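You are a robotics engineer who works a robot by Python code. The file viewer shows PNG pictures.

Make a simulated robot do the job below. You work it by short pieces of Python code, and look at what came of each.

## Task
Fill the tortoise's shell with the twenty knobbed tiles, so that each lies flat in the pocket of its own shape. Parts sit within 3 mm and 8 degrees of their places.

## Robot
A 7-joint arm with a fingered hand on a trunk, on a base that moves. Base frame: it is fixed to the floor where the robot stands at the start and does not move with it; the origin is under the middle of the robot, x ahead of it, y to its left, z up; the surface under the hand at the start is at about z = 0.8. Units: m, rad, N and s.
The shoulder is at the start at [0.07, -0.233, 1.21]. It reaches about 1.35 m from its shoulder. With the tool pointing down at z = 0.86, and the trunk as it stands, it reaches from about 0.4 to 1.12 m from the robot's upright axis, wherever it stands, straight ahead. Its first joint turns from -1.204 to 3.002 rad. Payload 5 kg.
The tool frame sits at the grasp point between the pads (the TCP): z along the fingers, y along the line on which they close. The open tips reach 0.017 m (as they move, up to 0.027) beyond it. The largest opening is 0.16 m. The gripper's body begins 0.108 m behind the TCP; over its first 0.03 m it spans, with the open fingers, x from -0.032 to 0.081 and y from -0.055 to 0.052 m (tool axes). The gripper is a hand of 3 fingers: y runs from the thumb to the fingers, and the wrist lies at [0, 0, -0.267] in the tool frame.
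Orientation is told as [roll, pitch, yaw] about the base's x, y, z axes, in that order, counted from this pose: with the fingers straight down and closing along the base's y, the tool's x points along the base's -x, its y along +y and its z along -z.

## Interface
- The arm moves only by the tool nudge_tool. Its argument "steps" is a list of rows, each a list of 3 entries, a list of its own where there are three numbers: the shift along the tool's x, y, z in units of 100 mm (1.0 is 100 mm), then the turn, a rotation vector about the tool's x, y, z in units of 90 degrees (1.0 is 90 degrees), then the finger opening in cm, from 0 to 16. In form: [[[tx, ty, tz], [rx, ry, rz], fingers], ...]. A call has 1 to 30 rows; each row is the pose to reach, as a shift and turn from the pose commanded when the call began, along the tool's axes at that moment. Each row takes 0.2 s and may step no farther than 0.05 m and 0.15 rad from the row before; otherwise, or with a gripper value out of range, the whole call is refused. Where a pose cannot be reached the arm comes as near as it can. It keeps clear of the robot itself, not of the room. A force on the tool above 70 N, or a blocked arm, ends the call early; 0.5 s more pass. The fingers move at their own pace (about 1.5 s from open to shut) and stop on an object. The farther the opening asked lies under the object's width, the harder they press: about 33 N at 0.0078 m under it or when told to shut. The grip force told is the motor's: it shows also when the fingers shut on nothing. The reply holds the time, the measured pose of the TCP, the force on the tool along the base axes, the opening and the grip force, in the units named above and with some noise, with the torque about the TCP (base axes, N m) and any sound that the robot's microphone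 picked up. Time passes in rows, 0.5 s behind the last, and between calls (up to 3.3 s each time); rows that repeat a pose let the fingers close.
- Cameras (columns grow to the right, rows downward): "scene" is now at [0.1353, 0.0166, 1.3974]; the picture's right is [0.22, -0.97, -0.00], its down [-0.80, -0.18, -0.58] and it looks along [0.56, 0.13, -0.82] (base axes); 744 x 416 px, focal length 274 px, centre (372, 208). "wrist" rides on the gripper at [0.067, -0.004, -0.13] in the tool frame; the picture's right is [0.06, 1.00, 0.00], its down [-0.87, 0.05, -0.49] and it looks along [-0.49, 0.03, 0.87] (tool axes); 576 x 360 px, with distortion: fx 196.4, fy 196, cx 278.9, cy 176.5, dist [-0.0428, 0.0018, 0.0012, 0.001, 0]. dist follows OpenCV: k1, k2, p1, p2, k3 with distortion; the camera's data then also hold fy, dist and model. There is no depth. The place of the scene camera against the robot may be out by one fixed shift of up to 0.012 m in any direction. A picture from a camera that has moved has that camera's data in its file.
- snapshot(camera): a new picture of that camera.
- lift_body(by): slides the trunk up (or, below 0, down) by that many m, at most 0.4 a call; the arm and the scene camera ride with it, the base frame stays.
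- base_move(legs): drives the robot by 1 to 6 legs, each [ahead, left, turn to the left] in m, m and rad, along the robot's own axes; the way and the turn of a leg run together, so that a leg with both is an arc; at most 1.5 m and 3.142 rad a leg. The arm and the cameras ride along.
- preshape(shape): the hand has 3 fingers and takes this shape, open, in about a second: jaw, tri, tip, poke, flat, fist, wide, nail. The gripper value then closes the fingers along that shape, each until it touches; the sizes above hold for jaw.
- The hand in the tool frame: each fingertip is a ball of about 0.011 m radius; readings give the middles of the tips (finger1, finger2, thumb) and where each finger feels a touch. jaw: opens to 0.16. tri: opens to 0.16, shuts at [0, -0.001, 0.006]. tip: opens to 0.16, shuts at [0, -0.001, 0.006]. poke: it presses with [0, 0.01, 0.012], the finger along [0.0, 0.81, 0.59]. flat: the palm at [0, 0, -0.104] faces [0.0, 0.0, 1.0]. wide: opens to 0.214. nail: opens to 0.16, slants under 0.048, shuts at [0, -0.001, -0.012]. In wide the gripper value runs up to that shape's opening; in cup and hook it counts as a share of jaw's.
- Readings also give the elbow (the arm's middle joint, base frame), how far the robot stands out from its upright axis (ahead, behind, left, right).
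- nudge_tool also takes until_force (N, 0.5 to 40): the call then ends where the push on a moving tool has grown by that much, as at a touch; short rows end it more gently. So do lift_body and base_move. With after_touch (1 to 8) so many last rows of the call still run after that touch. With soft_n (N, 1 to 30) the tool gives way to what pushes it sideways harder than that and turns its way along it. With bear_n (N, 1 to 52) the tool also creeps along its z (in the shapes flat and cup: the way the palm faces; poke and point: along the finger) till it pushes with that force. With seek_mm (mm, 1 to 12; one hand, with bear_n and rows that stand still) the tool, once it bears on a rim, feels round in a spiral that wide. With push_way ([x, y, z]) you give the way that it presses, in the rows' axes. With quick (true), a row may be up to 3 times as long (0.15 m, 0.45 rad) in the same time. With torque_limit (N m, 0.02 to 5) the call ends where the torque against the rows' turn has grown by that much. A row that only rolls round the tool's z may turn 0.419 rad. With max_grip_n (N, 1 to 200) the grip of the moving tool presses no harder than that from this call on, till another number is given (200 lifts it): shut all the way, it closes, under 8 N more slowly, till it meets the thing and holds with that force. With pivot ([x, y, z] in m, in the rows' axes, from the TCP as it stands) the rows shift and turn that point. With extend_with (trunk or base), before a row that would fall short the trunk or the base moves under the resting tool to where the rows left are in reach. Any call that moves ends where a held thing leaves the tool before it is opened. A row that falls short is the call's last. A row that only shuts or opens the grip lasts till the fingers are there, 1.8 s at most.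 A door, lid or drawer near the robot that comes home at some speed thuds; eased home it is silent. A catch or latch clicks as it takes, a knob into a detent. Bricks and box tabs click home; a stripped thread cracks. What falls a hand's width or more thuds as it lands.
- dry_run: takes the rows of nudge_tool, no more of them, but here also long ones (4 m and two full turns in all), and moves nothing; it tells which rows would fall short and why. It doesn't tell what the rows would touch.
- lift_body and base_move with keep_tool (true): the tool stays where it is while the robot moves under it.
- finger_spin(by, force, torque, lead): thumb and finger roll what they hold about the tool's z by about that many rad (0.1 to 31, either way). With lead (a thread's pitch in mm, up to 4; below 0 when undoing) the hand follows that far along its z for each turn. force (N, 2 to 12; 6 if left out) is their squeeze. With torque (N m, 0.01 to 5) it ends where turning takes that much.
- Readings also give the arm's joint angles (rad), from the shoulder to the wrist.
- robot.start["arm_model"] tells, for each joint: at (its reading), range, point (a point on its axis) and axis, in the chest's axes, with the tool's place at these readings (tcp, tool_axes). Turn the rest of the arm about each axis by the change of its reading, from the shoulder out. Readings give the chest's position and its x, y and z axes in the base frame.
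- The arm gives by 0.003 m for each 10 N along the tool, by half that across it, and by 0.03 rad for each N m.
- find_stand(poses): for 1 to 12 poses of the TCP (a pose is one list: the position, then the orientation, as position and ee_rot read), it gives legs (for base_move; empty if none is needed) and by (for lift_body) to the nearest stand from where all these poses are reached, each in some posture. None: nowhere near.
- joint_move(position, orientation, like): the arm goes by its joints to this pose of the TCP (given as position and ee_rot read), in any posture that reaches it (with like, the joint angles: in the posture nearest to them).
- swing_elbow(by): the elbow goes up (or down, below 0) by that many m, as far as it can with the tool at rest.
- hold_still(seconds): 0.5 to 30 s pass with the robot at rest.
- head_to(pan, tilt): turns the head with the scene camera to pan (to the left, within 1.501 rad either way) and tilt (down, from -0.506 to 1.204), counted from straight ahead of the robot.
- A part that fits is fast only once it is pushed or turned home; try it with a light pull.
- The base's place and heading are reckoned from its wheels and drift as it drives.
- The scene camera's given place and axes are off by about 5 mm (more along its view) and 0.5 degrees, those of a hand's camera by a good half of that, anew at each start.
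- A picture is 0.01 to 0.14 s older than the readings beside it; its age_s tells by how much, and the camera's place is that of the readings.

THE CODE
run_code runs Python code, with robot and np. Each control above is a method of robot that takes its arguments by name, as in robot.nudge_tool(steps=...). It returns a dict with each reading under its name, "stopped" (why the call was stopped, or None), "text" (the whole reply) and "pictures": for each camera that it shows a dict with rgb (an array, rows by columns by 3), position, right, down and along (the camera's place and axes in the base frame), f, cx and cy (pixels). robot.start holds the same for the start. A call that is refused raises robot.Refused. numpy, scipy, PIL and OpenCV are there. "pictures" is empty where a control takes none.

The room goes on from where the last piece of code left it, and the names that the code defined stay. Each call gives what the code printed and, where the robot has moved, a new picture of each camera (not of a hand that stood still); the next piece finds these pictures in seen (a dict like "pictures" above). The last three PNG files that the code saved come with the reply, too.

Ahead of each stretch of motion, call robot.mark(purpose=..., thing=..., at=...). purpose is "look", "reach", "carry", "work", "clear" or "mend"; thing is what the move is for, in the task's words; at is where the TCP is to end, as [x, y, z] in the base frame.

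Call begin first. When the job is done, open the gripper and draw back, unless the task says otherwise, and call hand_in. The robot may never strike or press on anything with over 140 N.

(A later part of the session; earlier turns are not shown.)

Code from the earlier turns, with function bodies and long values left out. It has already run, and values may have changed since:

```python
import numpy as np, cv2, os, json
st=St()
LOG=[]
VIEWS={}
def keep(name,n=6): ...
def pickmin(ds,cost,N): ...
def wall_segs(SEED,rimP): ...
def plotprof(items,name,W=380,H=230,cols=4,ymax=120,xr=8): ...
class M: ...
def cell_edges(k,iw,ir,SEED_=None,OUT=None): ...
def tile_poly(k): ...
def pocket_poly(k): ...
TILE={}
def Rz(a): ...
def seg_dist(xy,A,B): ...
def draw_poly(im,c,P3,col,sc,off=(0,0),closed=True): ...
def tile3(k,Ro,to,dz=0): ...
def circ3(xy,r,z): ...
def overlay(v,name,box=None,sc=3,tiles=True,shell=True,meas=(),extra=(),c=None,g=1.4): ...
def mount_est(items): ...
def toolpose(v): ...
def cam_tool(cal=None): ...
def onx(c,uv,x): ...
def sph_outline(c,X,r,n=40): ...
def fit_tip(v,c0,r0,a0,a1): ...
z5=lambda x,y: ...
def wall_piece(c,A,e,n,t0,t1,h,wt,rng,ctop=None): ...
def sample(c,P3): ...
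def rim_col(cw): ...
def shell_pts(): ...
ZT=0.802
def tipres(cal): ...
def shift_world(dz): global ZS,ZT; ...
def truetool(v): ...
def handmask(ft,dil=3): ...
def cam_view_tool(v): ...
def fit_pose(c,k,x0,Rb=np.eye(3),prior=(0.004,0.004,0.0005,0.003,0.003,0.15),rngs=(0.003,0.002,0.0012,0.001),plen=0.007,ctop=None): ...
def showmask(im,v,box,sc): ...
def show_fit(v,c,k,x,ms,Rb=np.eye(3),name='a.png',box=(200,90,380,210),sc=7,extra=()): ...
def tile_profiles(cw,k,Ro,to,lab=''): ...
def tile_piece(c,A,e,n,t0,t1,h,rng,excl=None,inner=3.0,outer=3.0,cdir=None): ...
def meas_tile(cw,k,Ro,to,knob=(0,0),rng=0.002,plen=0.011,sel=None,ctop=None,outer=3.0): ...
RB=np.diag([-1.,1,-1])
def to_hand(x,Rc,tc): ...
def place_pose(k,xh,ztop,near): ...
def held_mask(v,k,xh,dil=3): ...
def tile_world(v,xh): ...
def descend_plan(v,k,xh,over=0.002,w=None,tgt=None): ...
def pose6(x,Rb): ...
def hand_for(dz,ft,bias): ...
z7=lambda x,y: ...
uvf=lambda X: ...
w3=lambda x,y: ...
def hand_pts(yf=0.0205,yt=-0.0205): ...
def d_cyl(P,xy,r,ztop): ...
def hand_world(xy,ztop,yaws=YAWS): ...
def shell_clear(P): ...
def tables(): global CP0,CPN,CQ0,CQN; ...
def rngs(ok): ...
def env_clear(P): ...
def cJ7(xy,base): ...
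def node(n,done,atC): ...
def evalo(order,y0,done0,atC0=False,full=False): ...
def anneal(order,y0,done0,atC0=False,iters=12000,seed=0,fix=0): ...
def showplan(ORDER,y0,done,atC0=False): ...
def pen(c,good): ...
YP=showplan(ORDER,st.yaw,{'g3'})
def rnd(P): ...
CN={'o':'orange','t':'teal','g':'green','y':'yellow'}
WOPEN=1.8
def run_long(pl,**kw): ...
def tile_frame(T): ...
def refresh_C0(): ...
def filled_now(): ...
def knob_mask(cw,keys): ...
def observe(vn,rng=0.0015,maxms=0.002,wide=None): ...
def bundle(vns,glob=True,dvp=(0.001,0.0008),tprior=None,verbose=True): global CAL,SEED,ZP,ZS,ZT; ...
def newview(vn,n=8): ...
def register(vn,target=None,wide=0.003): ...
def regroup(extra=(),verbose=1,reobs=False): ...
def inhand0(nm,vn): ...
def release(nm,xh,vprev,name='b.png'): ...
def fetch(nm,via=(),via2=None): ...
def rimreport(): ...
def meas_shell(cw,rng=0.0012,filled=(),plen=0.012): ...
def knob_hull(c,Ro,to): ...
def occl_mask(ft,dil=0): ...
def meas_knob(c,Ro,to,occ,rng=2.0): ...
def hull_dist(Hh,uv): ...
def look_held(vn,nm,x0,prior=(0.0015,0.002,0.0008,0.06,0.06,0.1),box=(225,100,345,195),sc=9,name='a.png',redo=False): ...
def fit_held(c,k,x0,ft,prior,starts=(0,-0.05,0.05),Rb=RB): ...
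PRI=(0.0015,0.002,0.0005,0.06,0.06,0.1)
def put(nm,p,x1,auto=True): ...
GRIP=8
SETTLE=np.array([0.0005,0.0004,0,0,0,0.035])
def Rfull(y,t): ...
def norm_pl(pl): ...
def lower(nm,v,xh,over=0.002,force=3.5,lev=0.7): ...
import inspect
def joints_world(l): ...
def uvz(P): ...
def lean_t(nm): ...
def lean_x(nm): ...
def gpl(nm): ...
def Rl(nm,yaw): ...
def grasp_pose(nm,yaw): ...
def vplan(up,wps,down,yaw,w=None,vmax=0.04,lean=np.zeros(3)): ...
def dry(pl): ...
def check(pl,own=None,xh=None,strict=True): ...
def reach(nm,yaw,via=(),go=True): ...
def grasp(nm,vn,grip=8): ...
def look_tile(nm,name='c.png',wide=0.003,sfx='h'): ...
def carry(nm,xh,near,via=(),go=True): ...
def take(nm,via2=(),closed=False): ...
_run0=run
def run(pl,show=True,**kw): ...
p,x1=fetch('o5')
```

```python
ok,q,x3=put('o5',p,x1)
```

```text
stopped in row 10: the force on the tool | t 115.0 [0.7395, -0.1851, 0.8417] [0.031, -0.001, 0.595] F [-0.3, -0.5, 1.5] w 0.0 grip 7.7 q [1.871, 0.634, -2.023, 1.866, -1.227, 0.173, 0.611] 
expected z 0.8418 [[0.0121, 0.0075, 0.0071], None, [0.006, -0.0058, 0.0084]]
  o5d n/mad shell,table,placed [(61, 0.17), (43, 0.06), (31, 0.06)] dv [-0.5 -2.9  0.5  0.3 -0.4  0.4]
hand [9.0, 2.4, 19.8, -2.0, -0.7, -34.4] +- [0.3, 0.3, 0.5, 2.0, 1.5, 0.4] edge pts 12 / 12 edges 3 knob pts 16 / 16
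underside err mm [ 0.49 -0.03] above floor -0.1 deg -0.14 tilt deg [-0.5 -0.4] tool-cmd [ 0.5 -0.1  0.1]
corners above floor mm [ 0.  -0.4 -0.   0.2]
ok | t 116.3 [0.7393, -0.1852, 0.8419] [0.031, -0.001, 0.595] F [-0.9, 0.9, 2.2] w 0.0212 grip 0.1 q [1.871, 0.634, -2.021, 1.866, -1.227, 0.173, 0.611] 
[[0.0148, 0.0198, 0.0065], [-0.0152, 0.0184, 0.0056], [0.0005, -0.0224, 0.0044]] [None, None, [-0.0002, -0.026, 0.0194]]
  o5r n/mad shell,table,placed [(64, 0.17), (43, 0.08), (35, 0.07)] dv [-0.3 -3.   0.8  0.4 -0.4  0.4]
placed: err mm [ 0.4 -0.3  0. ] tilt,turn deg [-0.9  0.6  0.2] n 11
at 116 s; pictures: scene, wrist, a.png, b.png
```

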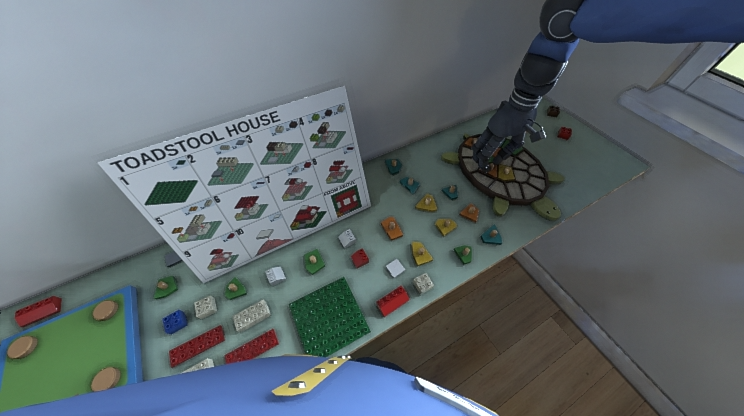

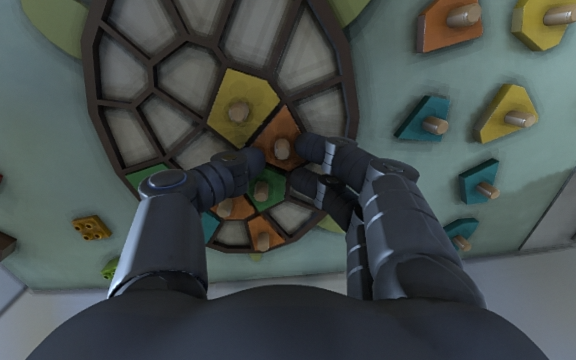

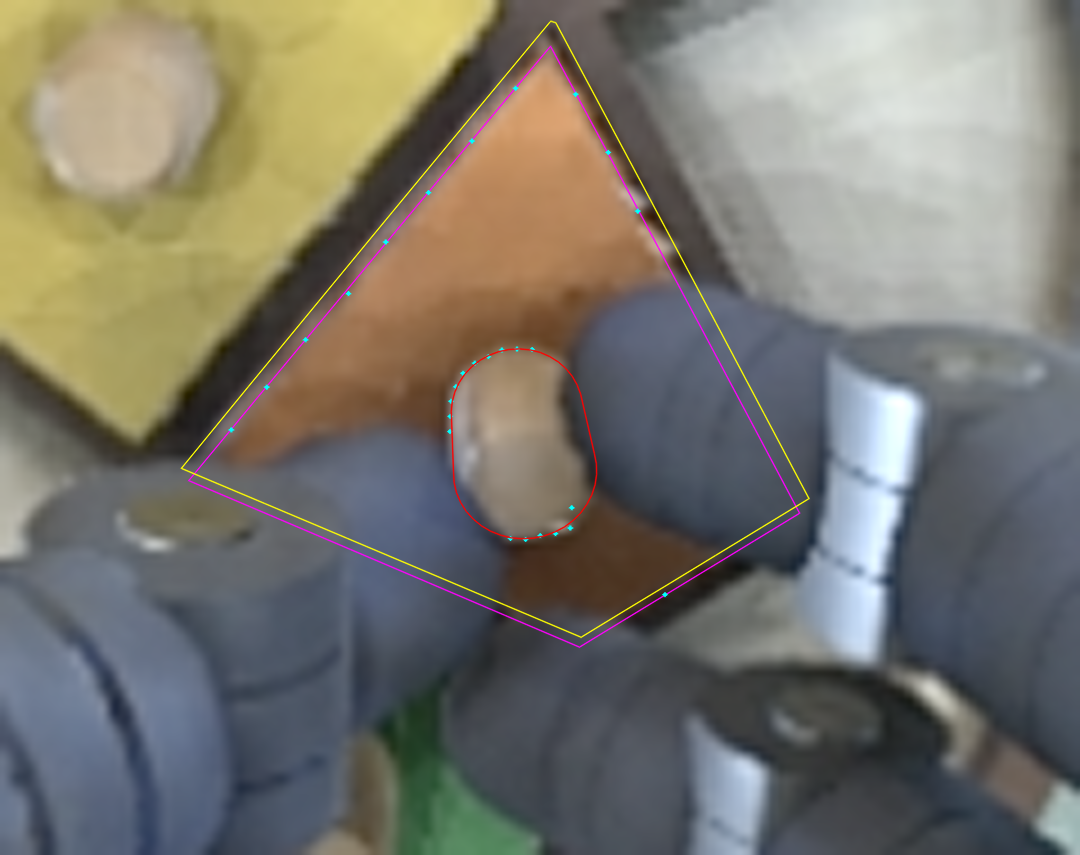

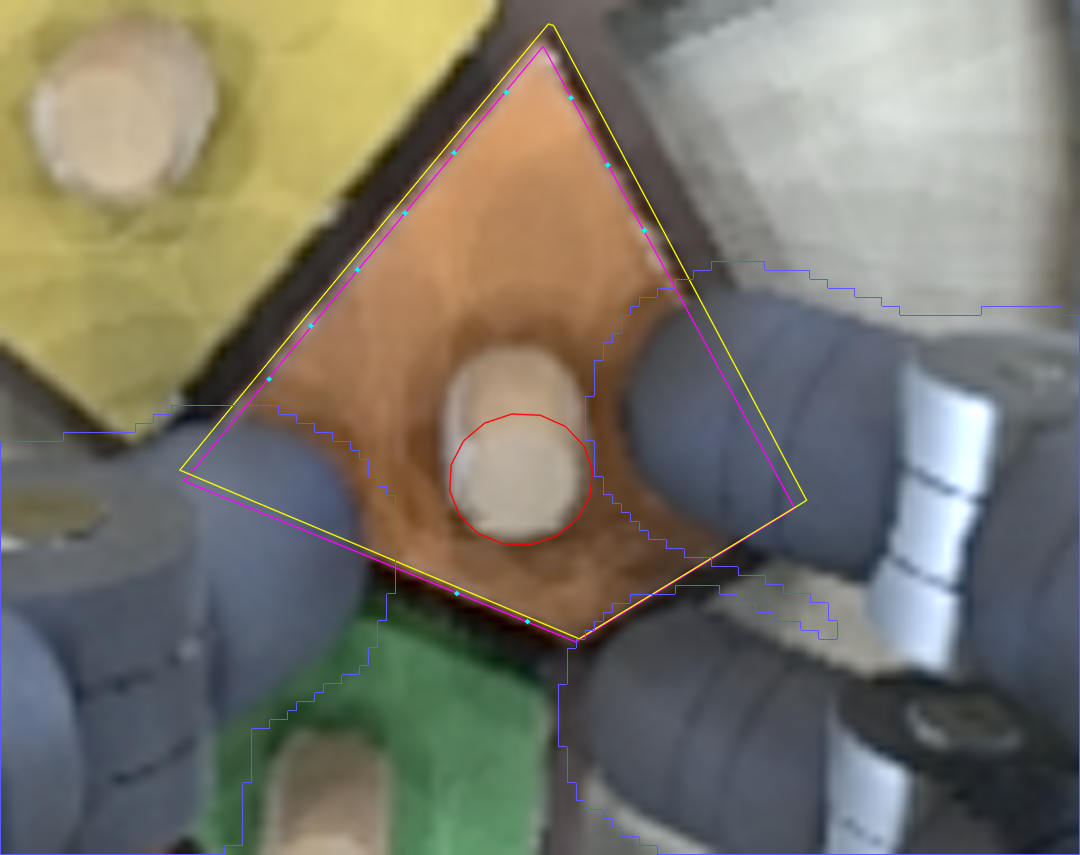

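```python
p,x1=fetch('o3')
```

```text
clearance: room 53.0 mm at row 13, wrist 113.3 at 13, knobs 9.3 mm at (0, 'g1')
ok | t 119.6 [0.4969, 0.0487, 0.8568] [0.002, 0.007, 0.704] F [-0.7, -0.4, -0.3] w 0.0182 grip 0.0 q [1.897, 0.239, -1.901, 2.265, -1.183, 0.093, 1.288] 
  o3h n/mad shell,table,placed [(6, 0.18), (62, 0.12), None] dv [-1.  -0.7  0.4  0.8  0.  -0.9]
way to the grasp [  0.6  -0.3 -29.1] tool-cmd [-0.7  0.8  3. ] n 10 edges 4 rms 0.1 z sd 0.23
grasp shift [  0.6  -0.3 -29.1]
ok | t 121.6 [0.4963, 0.0477, 0.8263] [0.002, 0.007, 0.704] F [-0.2, 0.0, -0.2] w 0.0125 grip 7.9 q [1.852, 0.23, -1.93, 2.253, -1.176, 0.04, 1.276] 
[[0.0148, 0.0174, 0.0059], [-0.0149, 0.0168, 0.0073], [-0.0003, -0.0195, 0.0052]] [[0.0125, 0.0141, 0.018], [-0.0169, 0.014, 0.0193], [-0.0071, -0.0204, 0.0181]]
grip 7.5 [0.18, -0.1, -0.09] [[0.0148, 0.0174, 0.0059], [-0.0149, 0.0168, 0.0073], [-0.0004, -0.0179, 0.005]] [[0.012, 0.0145, 0.0183], [-0.0164, 0.0154, 0.0184], [-0.0073, -0.02, 0.0181]]
grip 8.1 [-0.14, 0.06, 0.27] [[0.0148, 0.0174, 0.0059], [-0.0149, 0.0168, 0.0073], [-0.0004, -0.0179, 0.005]] [[0.0115, 0.0138, 0.0183], [-0.0157, 0.0148, 0.0193], [-0.0069, -0.0199, 0.0173]]
Traceback (most recent call last):
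  File "code80", line 1, in <module>
    p,x1=fetch('o3')
         ~~~~~^^^^^^
  File "code56", line 44, in fetch
    return take(nm,via[::-1] if via2 is None else via2)
  File "code73", line 77, in take
    else: raise Exception('grip unclear')
          ^^^^^^^^^^^^^^^^^^^^^^^^^^^^^^^
Exception: grip unclear
at 123 s; pictures: scene, wrist, c.png
```

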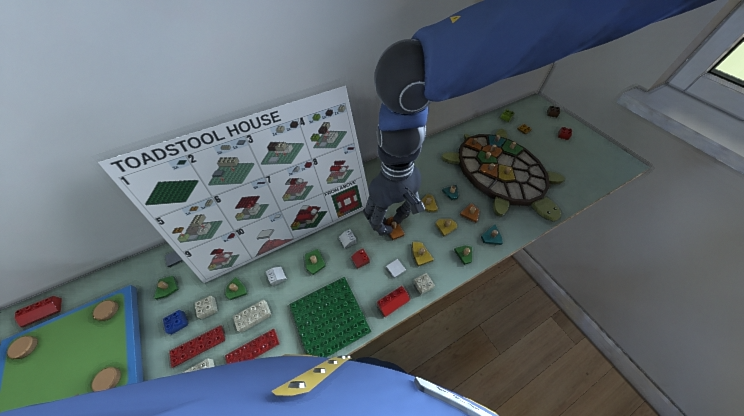

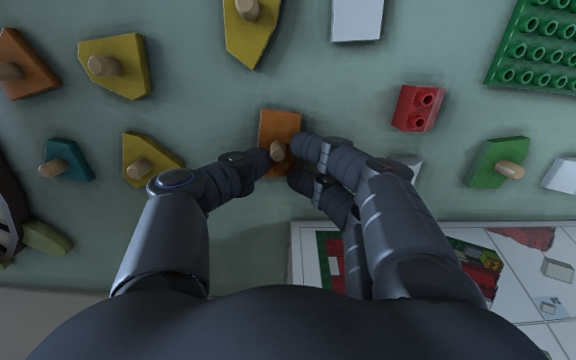

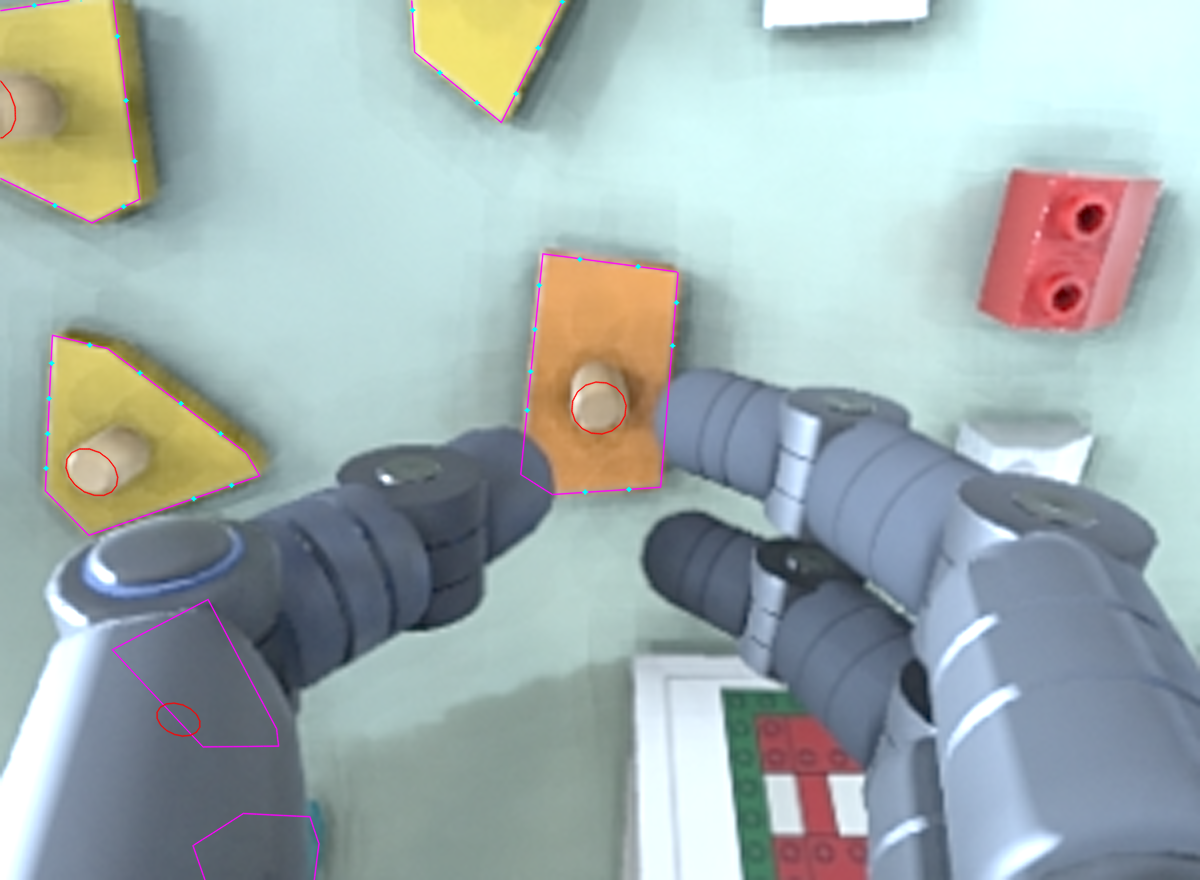

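```python
print(look_tile('o3',sfx='i'))
for n in ['t5','o1','g1','o4','y4','o5','o3']:
    v=VIEWS[n+'h'];tc=truetool(v)[1];rd=v['read'];i=[j for j,l in enumerate(LOG) if l['clock']>rd['clock']][0];l=LOG[i]
    G=(ZT+gpl(n)@Rl(n,0)[2]*-1)
    print(n,'hover read',rd['position'][2],'true',tc[2].round(4),'cmd',v['cmd'][0][2].round(4) if 'cmd' in v else None,'grasp read',l['position'][2],'aim',round(G,4),'err',round((l['position'][2]+tc[2]-rd['position'][2]-G)*1000,1),'chest',rd['chest position'][2],l['chest position'][2],l['touch'] if 'touch' in l else None)
```

```text
o3i n/mad shell,table,placed [(3, 0.3), (61, 0.08), None] dv [-0.5 -0.2 -0.4 -0.7  0.6 -1.3]
way to the grasp [ 1.6 -1.3  0.7] tool-cmd [-0.4 -0.2 -0.7] n 6 edges 4 rms 0.07 z sd 0.15
True
t5 hover read 0.8493 true 0.8501 cmd 0.8528 grasp read 0.8277 aim 0.8276 err 0.9 chest 1.212 1.2094 [[0.0113, 0.0074, 0.0088], None, [0.0032, -0.0073, 0.0102]]
o1 hover read 0.8525 true 0.8525 cmd 0.853 grasp read 0.8279 aim 0.8276 err 0.3 chest 1.2122 1.2122 [[0.0132, 0.0094, 0.0156], None, [0.0034, -0.0234, 0.0191]]
g1 hover read 0.8542 true 0.8532 cmd 0.8536 grasp read 0.8288 aim 0.8276 err 0.2 chest 1.2126 1.2126 [[0.0108, 0.0066, 0.0101], None, [0.0018, -0.0111, 0.0141]]
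o4 hover read 0.8553 true 0.854 cmd 0.8536 grasp read 0.8281 aim 0.8276 err -0.8 chest 1.2108 1.2108 [[0.0123, 0.0056, 0.0062], None, [0.0039, -0.0051, 0.0046]]
y4 hover read 0.8525 true 0.8523 cmd 0.8545 grasp read 0.83 aim 0.8285 err 1.3 chest 1.2114 1.2114 [[0.0143, 0.0077, 0.0116], None, [0.0048, -0.0069, 0.007]]
o5 hover read 0.8521 true 0.852 cmd 0.8536 grasp read 0.8273 aim 0.8276 err -0.4 chest 1.2138 1.2138 [[0.0118, 0.0073, 0.0074], None, [0.003, -0.0073, 0.0086]]
o3 hover read 0.8568 true 0.8566 cmd 0.8536 grasp read 0.8263 aim 0.8276 err -1.5 chest 1.2114 1.2113 [[0.0125, 0.0141, 0.018], [-0.0169, 0.014, 0.0193], [-0.0071, -0.0204, 0.0181]]
at 123 s; pictures: c.png
```

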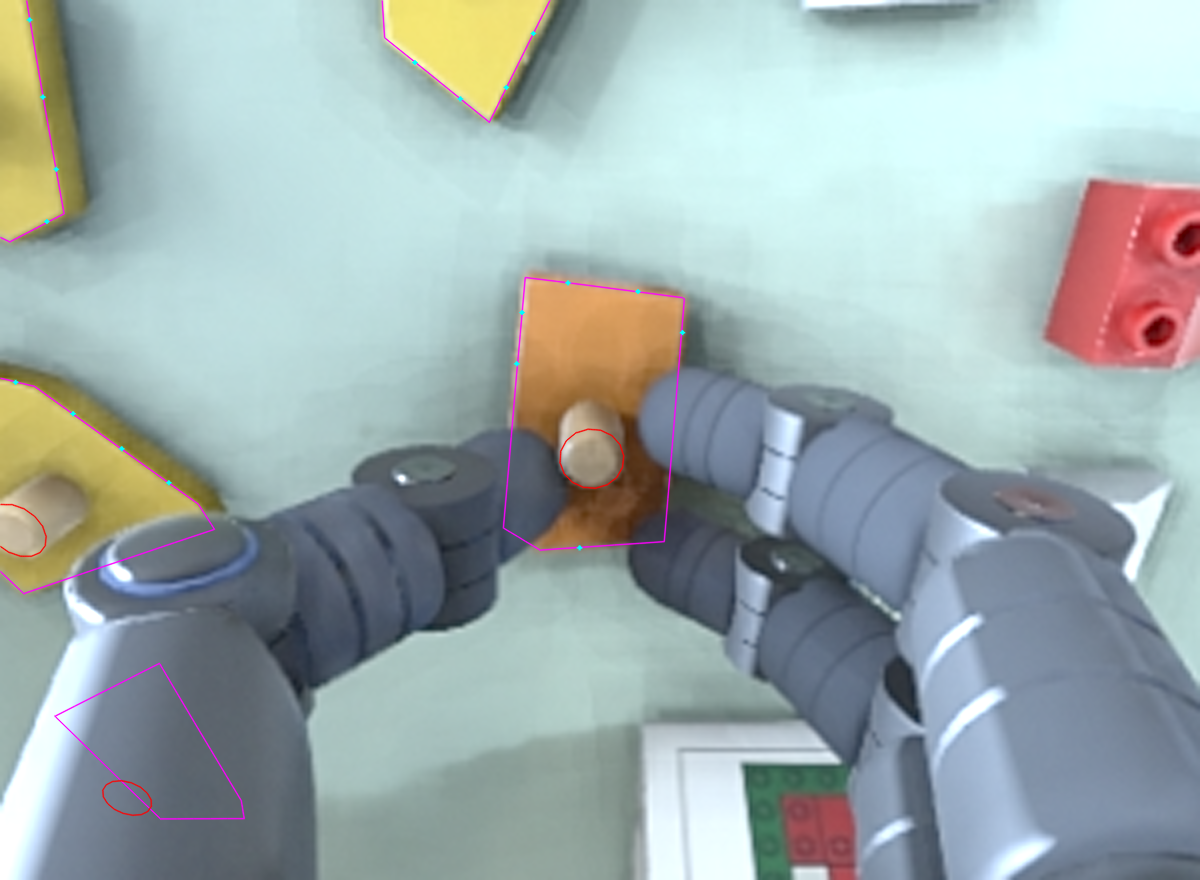

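```python
def grasp(nm,vn,grip=8):
    v=VIEWS[vn];Rc,tc=truetool(v);T_=TILE[nm];kn=Rc.T@(tile_frame(T_)[1]-tc);d=Rc@(kn-gpl(nm))
    d[2]+=0.42*np.clip(tc[2]-st.p[2],-0.004,0.004)+0.0005
    st.p=tc.copy();G=st.p+d;print('grasp shift',(d*1000).round(1))
    pl=[(st.p+d*np.array([a,a,b_]),st.yaw,st.w) for a,b_ in [(0.8,0.25),(1,0.6),(1,0.87),(1,1)]]+[(G,st.yaw,0.0)]
    robot.mark(purpose='reach',thing='knob of the %s tile'%CN[nm[0]],at=rnd(G))
    r=run(pl,max_grip_n=grip);print(r['fingertips'],r.get('touch'));return r
st.p=truetool(VIEWS['o3i'])[1].copy();G=st.p+np.array([0.0008,-0.0006,0.0016])
robot.mark(purpose='mend',thing='knob of the orange tile',at=rnd(G))
r=run([(G,st.yaw,0.0)]*2);print(r['fingertips'],r.get('touch'))
```

```text
ok | t 123.5 [0.4965, 0.0457, 0.829] [0.002, 0.007, 0.704] F [-0.2, -0.2, 0.1] w 0.0124 grip 8.1 q [1.854, 0.234, -1.929, 2.253, -1.178, 0.042, 1.272] 
[[0.0148, 0.0174, 0.0059], [-0.0149, 0.0168, 0.0073], [-0.0004, -0.0179, 0.005]] [[0.0123, 0.0136, 0.0185], [-0.0157, 0.0149, 0.0188], [-0.0066, -0.0203, 0.0183]]
at 124 s; pictures: scene, wrist
```

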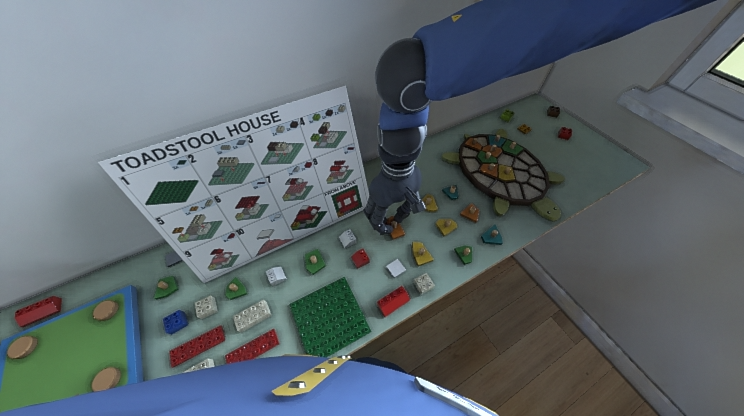

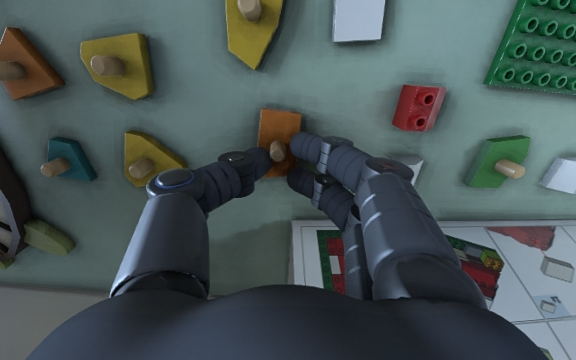

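```python
nm='o3';TILE[nm]['held']=True
x0=np.r_[0.0074,-0.0016,0.019,0,0,TILE[nm]['th']-st.yaw]
q,xx=look_held('o3j',nm,x0,prior=(0.002,0.002,0.002,0.05,0.05,0.05));tw,a,Rw=tile_world(q,xx);print(tw,TILE[nm]['xy'],ZT,truetool(q)[1])
TILE[nm]['held']=False
```

```text
o3j n/mad shell,table,placed [(4, 0.16), (55, 0.07), None] dv [-0.6 -0.5 -0.3  1.7 -0.   0.1]
hand [7.4, -2.2, 18.9, 2.2, -0.3, -12.5] +- [0.3, 0.2, 0.9, 1.1, 0.5, 0.4] edge pts 12 / 12 edges 4 knob pts 28 / 28
underside err mm [-180.58  294.32] above floor -13.2 deg 27.79 tilt deg [ 1.8 -1.7] tool-cmd [ 0.4 -0.5 -0.7]
[0.49282338 0.04052618 0.80892398] [0.49152094 0.04163348] 0.8078996551325117 [0.49752699 0.04663074 0.82777615]
at 124 s; pictures: a.png
```

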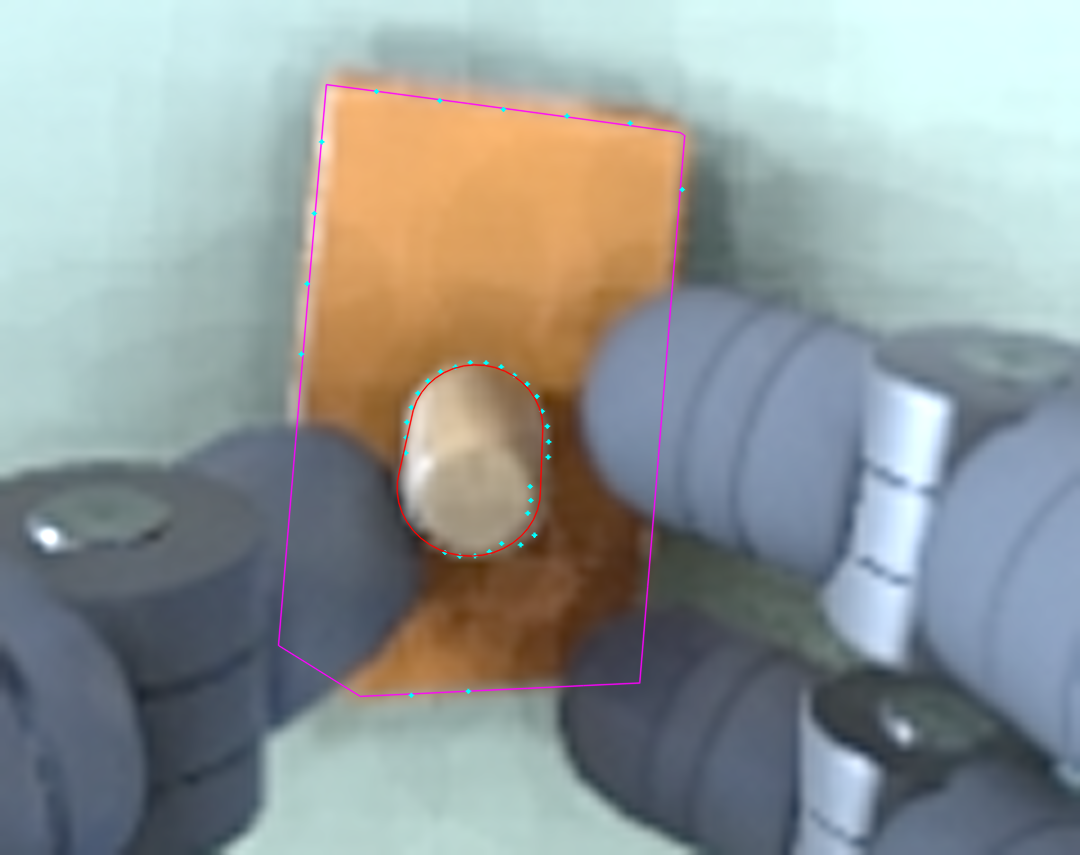

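```python
GPB=np.array([0.0078,0.0004,0.0203])
src=inspect.getsource(take).replace('0.020,lean_x','0.0203,lean_x').replace('xh[2]=0.0198','xh[2]=0.0202');
def grasp(nm,vn,grip=8):
    v=VIEWS[vn];Rc,tc=truetool(v);T_=TILE[nm];kn=Rc.T@(tile_frame(T_)[1]-tc);d=Rc@(kn-gpl(nm))
    d[2]+=0.42*np.clip(tc[2]-st.p[2],-0.004,0.004)+0.0002
    st.p=tc.copy();G=st.p+d;print('grasp shift',(d*1000).round(1))
    pl=[(st.p+d*np.array([a,a,b_]),st.yaw,st.w) for a,b_ in [(0.8,0.25),(1,0.6),(1,0.87),(1,1)]]+[(G,st.yaw,0.0)]
    robot.mark(purpose='reach',thing='knob of the %s tile'%CN[nm[0]],at=rnd(G))
    r=run(pl,max_grip_n=grip);print(r['fingertips'],r.get('touch'));return r
def take(nm,via2=(),closed=False):
    if not closed: r=grasp(nm,nm+'h',GRIP)
    for i in range(2):
        r=robot.hold_still(seconds=0.5);st.last=r;t=r.get('touch');print('grip',r['grasp_force'],r['mean force'],r['fingertips'],t)
        if t and t[0] is not None and t[2] is not None and r['grasp_force']>4.5 and r['fingertips'][0][1]-r['fingertips'][2][1]<0.031 and max(t[0][2],t[2][2])<0.016: break
    else: raise Exception('grip unclear')
    v=keep(nm+'g',4);v['mask']=handmask(r['fingertips'],2);T_=TILE[nm];x0=np.r_[0.0078,0.0015,0.0203,lean_x(nm),T_['th']-st.yaw]
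    xh,ms,ks,sg=fit_held(cam_view_tool(v),T_['k'],x0,r['fingertips'],(0.0015,0.002,0.0005,0.01,0.01,0.05),starts=(0,))
    print('gripped',np.round(xh*[1000,1000,1000,57.3,57.3,57.3],1).tolist(),'turned',round(np.degrees(xh[5]-x0[5]),1))
    xh=xh+SETTLE;xh[2]=0.0202;TILE[nm]['xh']=xh
    carry(nm,xh,YP[nm][1],via2)
    return look_held(nm+'p',nm,xh,prior=PRI)
st.p=truetool(q)[1].copy();TILE['o3']['xy']=tw[:2].copy()
G=grasp_pose('o3',st.yaw);print(((G-st.p)*1000).round(1));G[2]=st.p[2]+0.0003
robot.mark(purpose='mend',thing='knob of the orange tile',at=rnd(G))
r=run([(st.p,st.yaw,WOPEN),(G,st.yaw,WOPEN),(G,st.yaw,0.0)],max_grip_n=GRIP);print(r['fingertips'],r.get('touch'))
p,x1=take('o3',closed=True)
```

```text
[ 1.5 -1.4  0.4]
ok | t 125.2 [0.4986, 0.0445, 0.8279] [0.002, 0.007, 0.704] F [0.1, -0.6, 1.6] w 0.0063 grip 5.1 q [1.854, 0.237, -1.93, 2.251, -1.178, 0.042, 1.269] 
[[0.0149, 0.0104, 0.007], [-0.0145, 0.0161, 0.0069], [0.0001, -0.0187, 0.0062]] [[0.0101, 0.0055, 0.0124], None, [-0.0049, -0.019, 0.0167]]
grip 8.0 [0.17, -0.01, 1.04] [[0.0147, 0.0099, 0.0058], [-0.0145, 0.0161, 0.0069], [0.0, -0.0185, 0.0045]] [[0.0109, 0.0034, 0.0059], [-0.0086, 0.0143, 0.0185], [-0.0063, -0.0204, 0.018]]
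grip 8.0 [0.6, 0.21, 0.92] [[0.0147, 0.0099, 0.0058], [-0.0145, 0.0161, 0.0069], [0.0, -0.0185, 0.0045]] [[0.0116, 0.0031, 0.0063], [-0.0091, 0.0147, 0.0194], [-0.0057, -0.0198, 0.0181]]
Traceback (most recent call last):
  File "code84", line 26, in <module>
    p,x1=take('o3',closed=True)
         ~~~~^^^^^^^^^^^^^^^^^^
  File "code84", line 15, in take
    else: raise Exception('grip unclear')
          ^^^^^^^^^^^^^^^^^^^^^^^^^^^^^^^
Exception: grip unclear
at 126 s; pictures: scene, wrist
```

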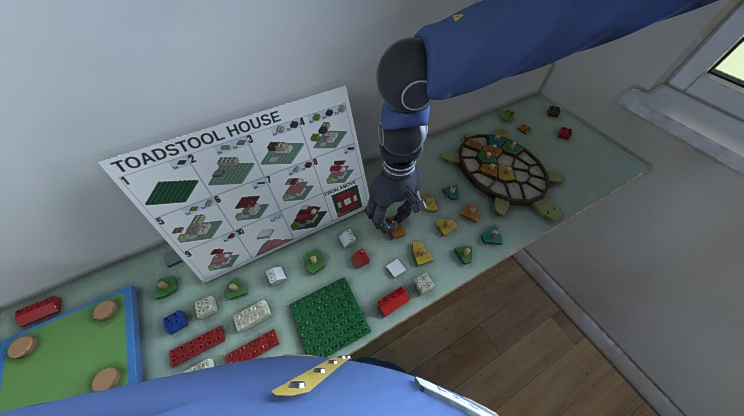

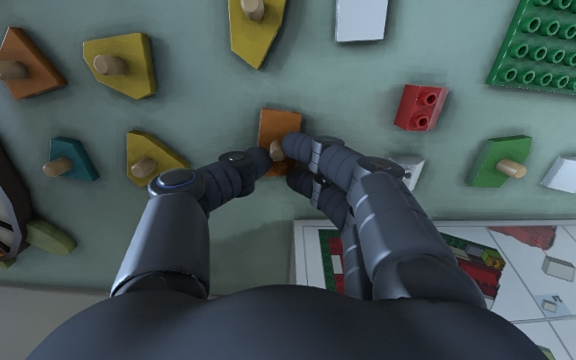

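```python
nm='o3';TILE[nm]['held']=True
x0=np.r_[0.0074,-0.0016,0.0195,0,0,TILE[nm]['th']-st.yaw]
q,xx=look_held('o3k',nm,x0,prior=(0.002,0.002,0.002,0.08,0.08,0.05));tw,a,Rw=tile_world(q,xx);print(tw,TILE[nm]['xy'],ZT,truetool(q)[1])
TILE[nm]['held']=False
Ro,to=pose6(xx,RB);print((tile3(8,Ro,to)*1000).round(1));print((tile3(8,Rw,tw)[:,2]-ZT).round(4)*1000)
```

```text
o3k n/mad shell,table,placed [(3, 0.33), (55, 0.08), None] dv [-0.7 -0.7 -0.2  0.3 -0.  -1.4]
hand [7.2, -1.8, 19.6, -0.8, 0.7, -13.5] +- [0.3, 0.2, 0.8, 1.1, 0.5, 0.4] edge pts 11 / 11 edges 4 knob pts 22 / 22
underside err mm [-178.9   292.62] above floor -13.7 deg 26.88 tilt deg [0.5 1.2] tool-cmd [-0.2  0.3 -0. ]
[0.49433231 0.03922514 0.80850358] [0.49282338 0.04052618] 0.8078996551325117 [0.49888189 0.04553106 0.82803683]
[[ 34.9  14.7  19.5]
 [ 35.1  14.3  19.4]
 [ 37.6 -15.9  19. ]
 [-16.5 -20.7  19.6]
 [-21.8 -12.6  19.8]
 [-18.5  15.3  20.1]]
[ 1.   1.   1.3  0.3  0.1 -0.1]
at 126 s; pictures: a.png
```

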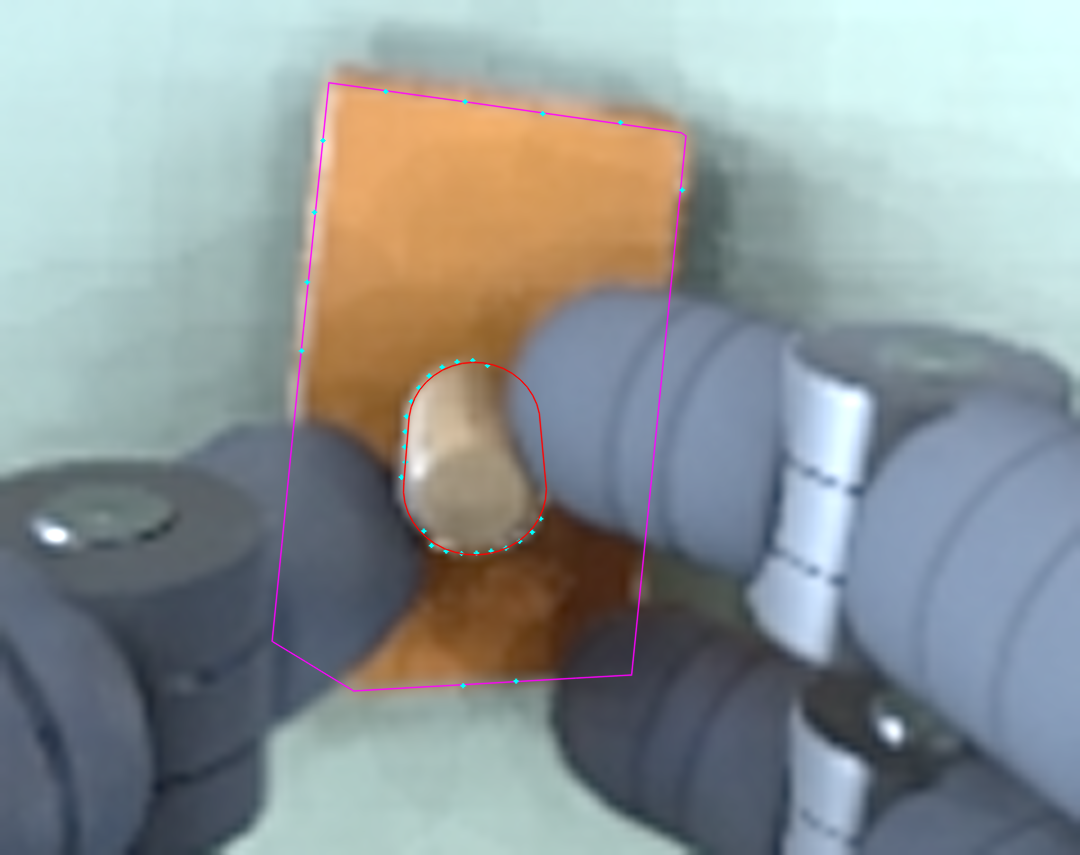

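```python
nm='o3';TILE[nm]['held']=True;st.p=truetool(q)[1].copy()
robot.mark(purpose='carry',thing='orange tile to its pocket',at=rnd(st.p+[0,0,0.012]))
r=run([(st.p+[0,0,z],st.yaw,0.0) for z in (0.003,0.008,0.012)]);print(r['fingertips'],r.get('touch'))
q,xx=look_held('o3l',nm,xx,prior=(0.002,0.002,0.001,0.08,0.08,0.08));tw,a,Rw=tile_world(q,xx);print(tw)
```

```text
ok | t 127.3 [0.4986, 0.0445, 0.8383] [0.002, 0.007, 0.704] F [0.3, 0.0, -0.2] w 0.0057 grip 3.8 q [1.868, 0.243, -1.916, 2.257, -1.183, 0.061, 1.272] 
[[0.0147, 0.0106, 0.0065], [-0.0153, 0.0082, 0.0052], [-0.0006, -0.0147, 0.0051]] [[0.0112, 0.0041, 0.006], None, [0.0058, -0.0066, 0.0048]]
  o3l n/mad shell,table,placed [(6, 0.21), (58, 0.1), None] dv [-0.8 -0.5 -0.5  0.7  0.2 -0.8]
hand [6.9, -0.7, 19.3, 2.2, -0.9, -6.1] +- [0.4, 0.3, 0.8, 1.6, 2.1, 0.5] edge pts 10 / 10 edges 3 knob pts 15 / 15
underside err mm [-179.48  294.59] above floor -2.3 deg 34.21 tilt deg [ 1.3 -2.1] tool-cmd [ 0.1 -0.3 -0.9]
[0.49386024 0.04073616 0.81989403]
at 127 s; pictures: scene, wrist, a.png
```

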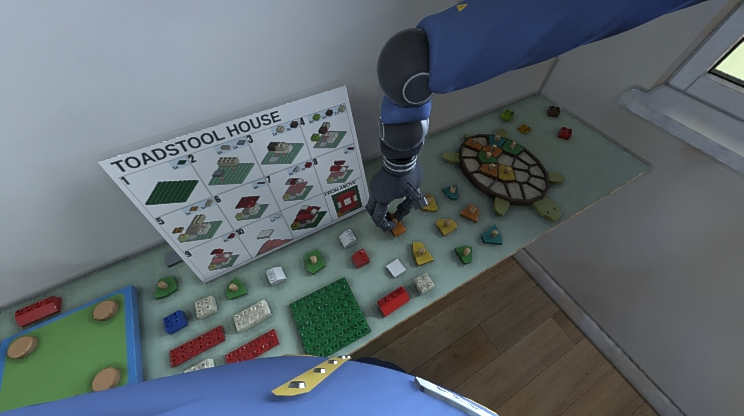

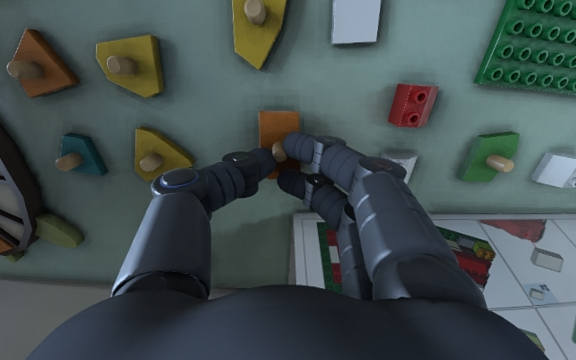

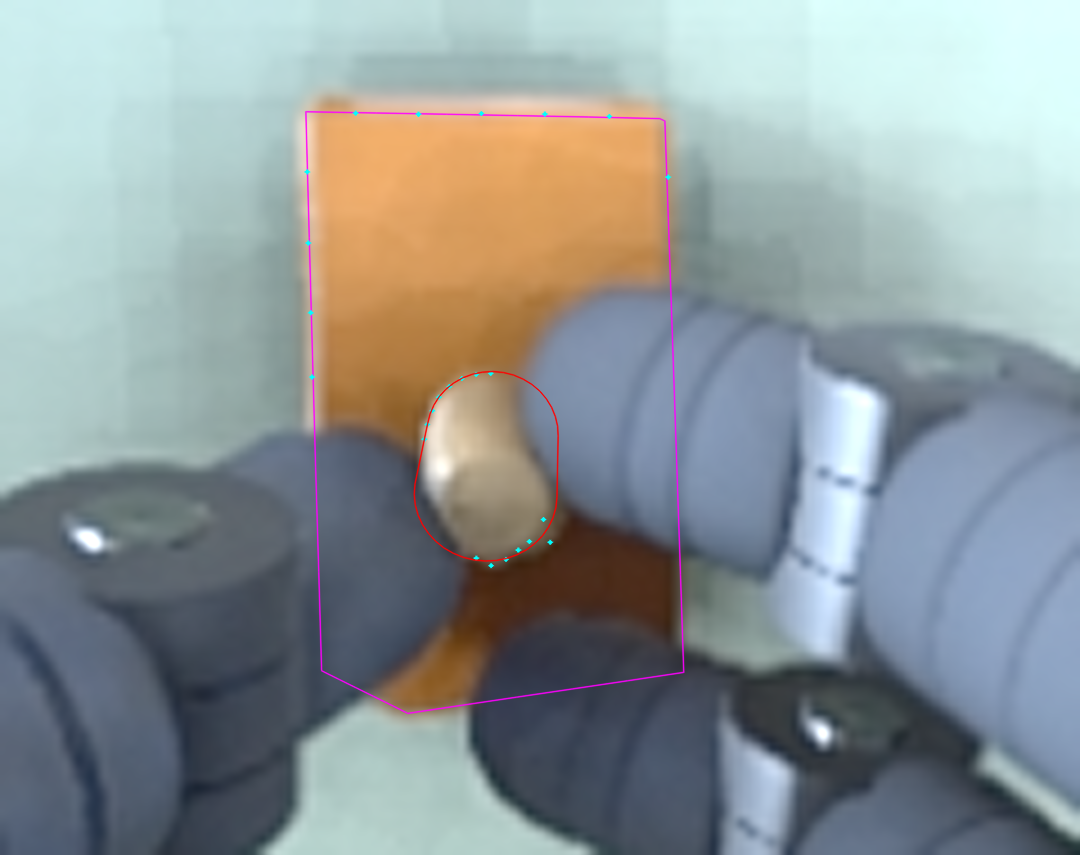

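```python
xh=xx.copy();xh[3:5]=0;xh[2]=0.0196;xh[:2]=[0.0071,-0.0002];xh[5]+=0.02
st.p=truetool(q)[1].copy()
carry('o3',xh,YP['o3'][1]);p,x1=look_held('o3p','o3',xh,prior=PRI)
```

```text
clearance: room 50.5 mm at row 0, wrist 110.2 at 0, knobs 17.2 mm at (14, 'y4')
ok | t 130.8 [0.6819, -0.2527, 0.8508] [0.0, 0.006, 0.088] F [-0.6, 0.9, 0.3] w 0.0065 grip 3.5 q [1.932, 0.77, -2.068, 2.025, -1.248, 0.127, 1.121] 
[[0.0147, 0.0106, 0.0065], [-0.0161, 0.01, 0.005], [-0.0002, -0.0161, 0.005]] [[0.0105, 0.0033, 0.0059], None, [0.0042, -0.0072, 0.0052]]
  o3p n/mad shell,table,placed [(33, 0.14), (39, 0.05), (36, 0.18)] dv [-2.9 -1.8  0.7 -0.7 -0.3 -0.4]
hand [6.4, -1.3, 19.2, 0.2, 0.6, -8.1] +- [0.2, 0.3, 0.4, 1.4, 1.1, 0.4] edge pts 11 / 11 edges 4 knob pts 17 / 17
underside err mm [ 2.05 -0.96] above floor 8.9 deg -2.93 tilt deg [ 1.2 -0.3] tool-cmd [ 1.7  0.  -1.2]
at 131 s; pictures: scene, wrist, a.png
```

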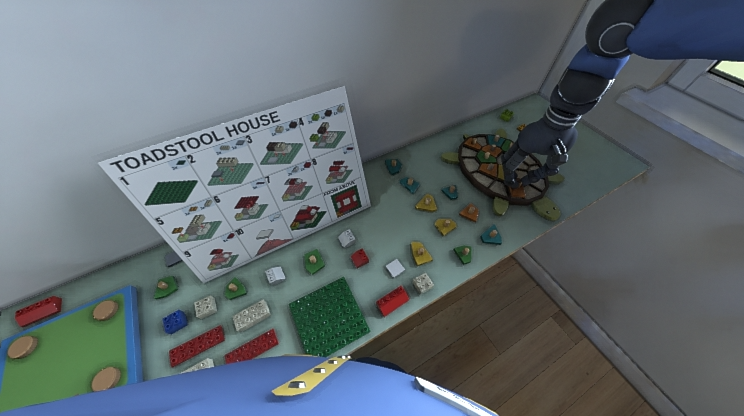

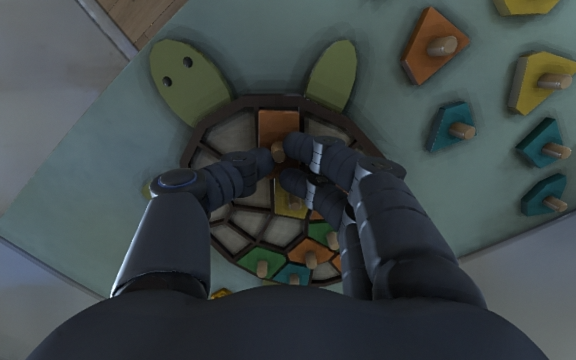

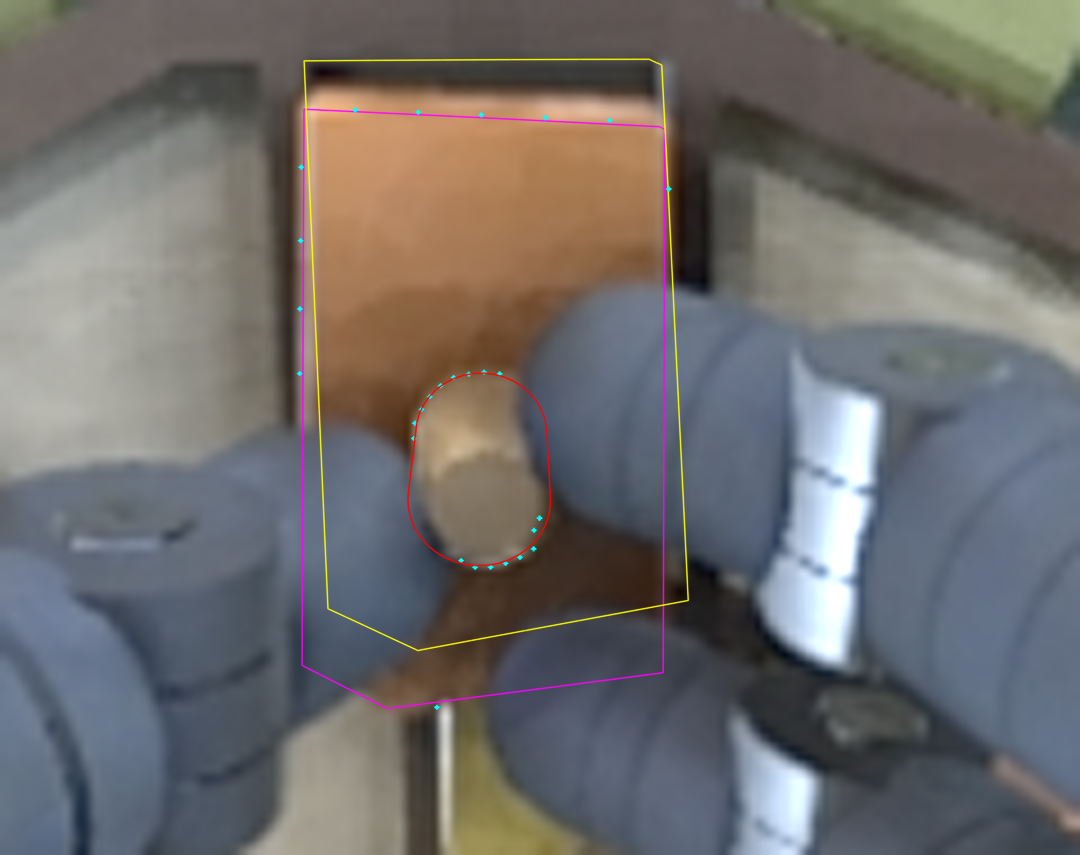

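```python
ok,q,x3=put('o3',p,x1)
```

```text
ok | t 133.4 [0.6799, -0.2513, 0.8404] [0.001, 0.008, 0.135] F [-0.1, 0.6, 1.7] w 0.007 grip 3.6 q [1.923, 0.766, -2.086, 2.028, -1.229, 0.115, 1.08] 
expected z 0.8414 [[0.0109, 0.003, 0.0069], None, [0.004, -0.0076, 0.0053]]
  o3d n/mad shell,table,placed [(29, 0.18), (41, 0.07), (41, 0.14)] dv [-2.5 -1.2 -0.3  0.5  0.2  0.2]
hand [6.0, -1.1, 19.4, -0.9, 0.2, -8.8] +- [0.2, 0.3, 0.5, 1.6, 0.6, 0.6] edge pts 10 / 11 edges 4 knob pts 18 / 18
underside err mm [ 0.07 -0.19] above floor -0.6 deg -1.02 tilt deg [0.8 0.8] tool-cmd [-0.4 -0.2  1.2]
corners above floor mm [-0.4 -0.4  0.  -0.8 -1.  -1.3]
ok | t 134.7 [0.6798, -0.2513, 0.8399] [0.001, 0.008, 0.135] F [-0.1, -0.7, 0.2] w 0.0168 grip 0.1 q [1.923, 0.766, -2.086, 2.028, -1.229, 0.113, 1.079] 
[[0.0149, 0.0174, 0.0046], [-0.0151, 0.0154, 0.0054], [-0.0008, -0.0203, 0.0054]] None
  o3r n/mad shell,table,placed [(28, 0.19), (40, 0.08), (42, 0.2)] dv [-2.5 -1.1 -0.2  0.5 -0.1  0.5]
placed: err mm [-0.9  0.4  0.4] tilt,turn deg [0.9 0.7 1.2] n 10
at 135 s; pictures: scene, wrist, a.png, b.png
```

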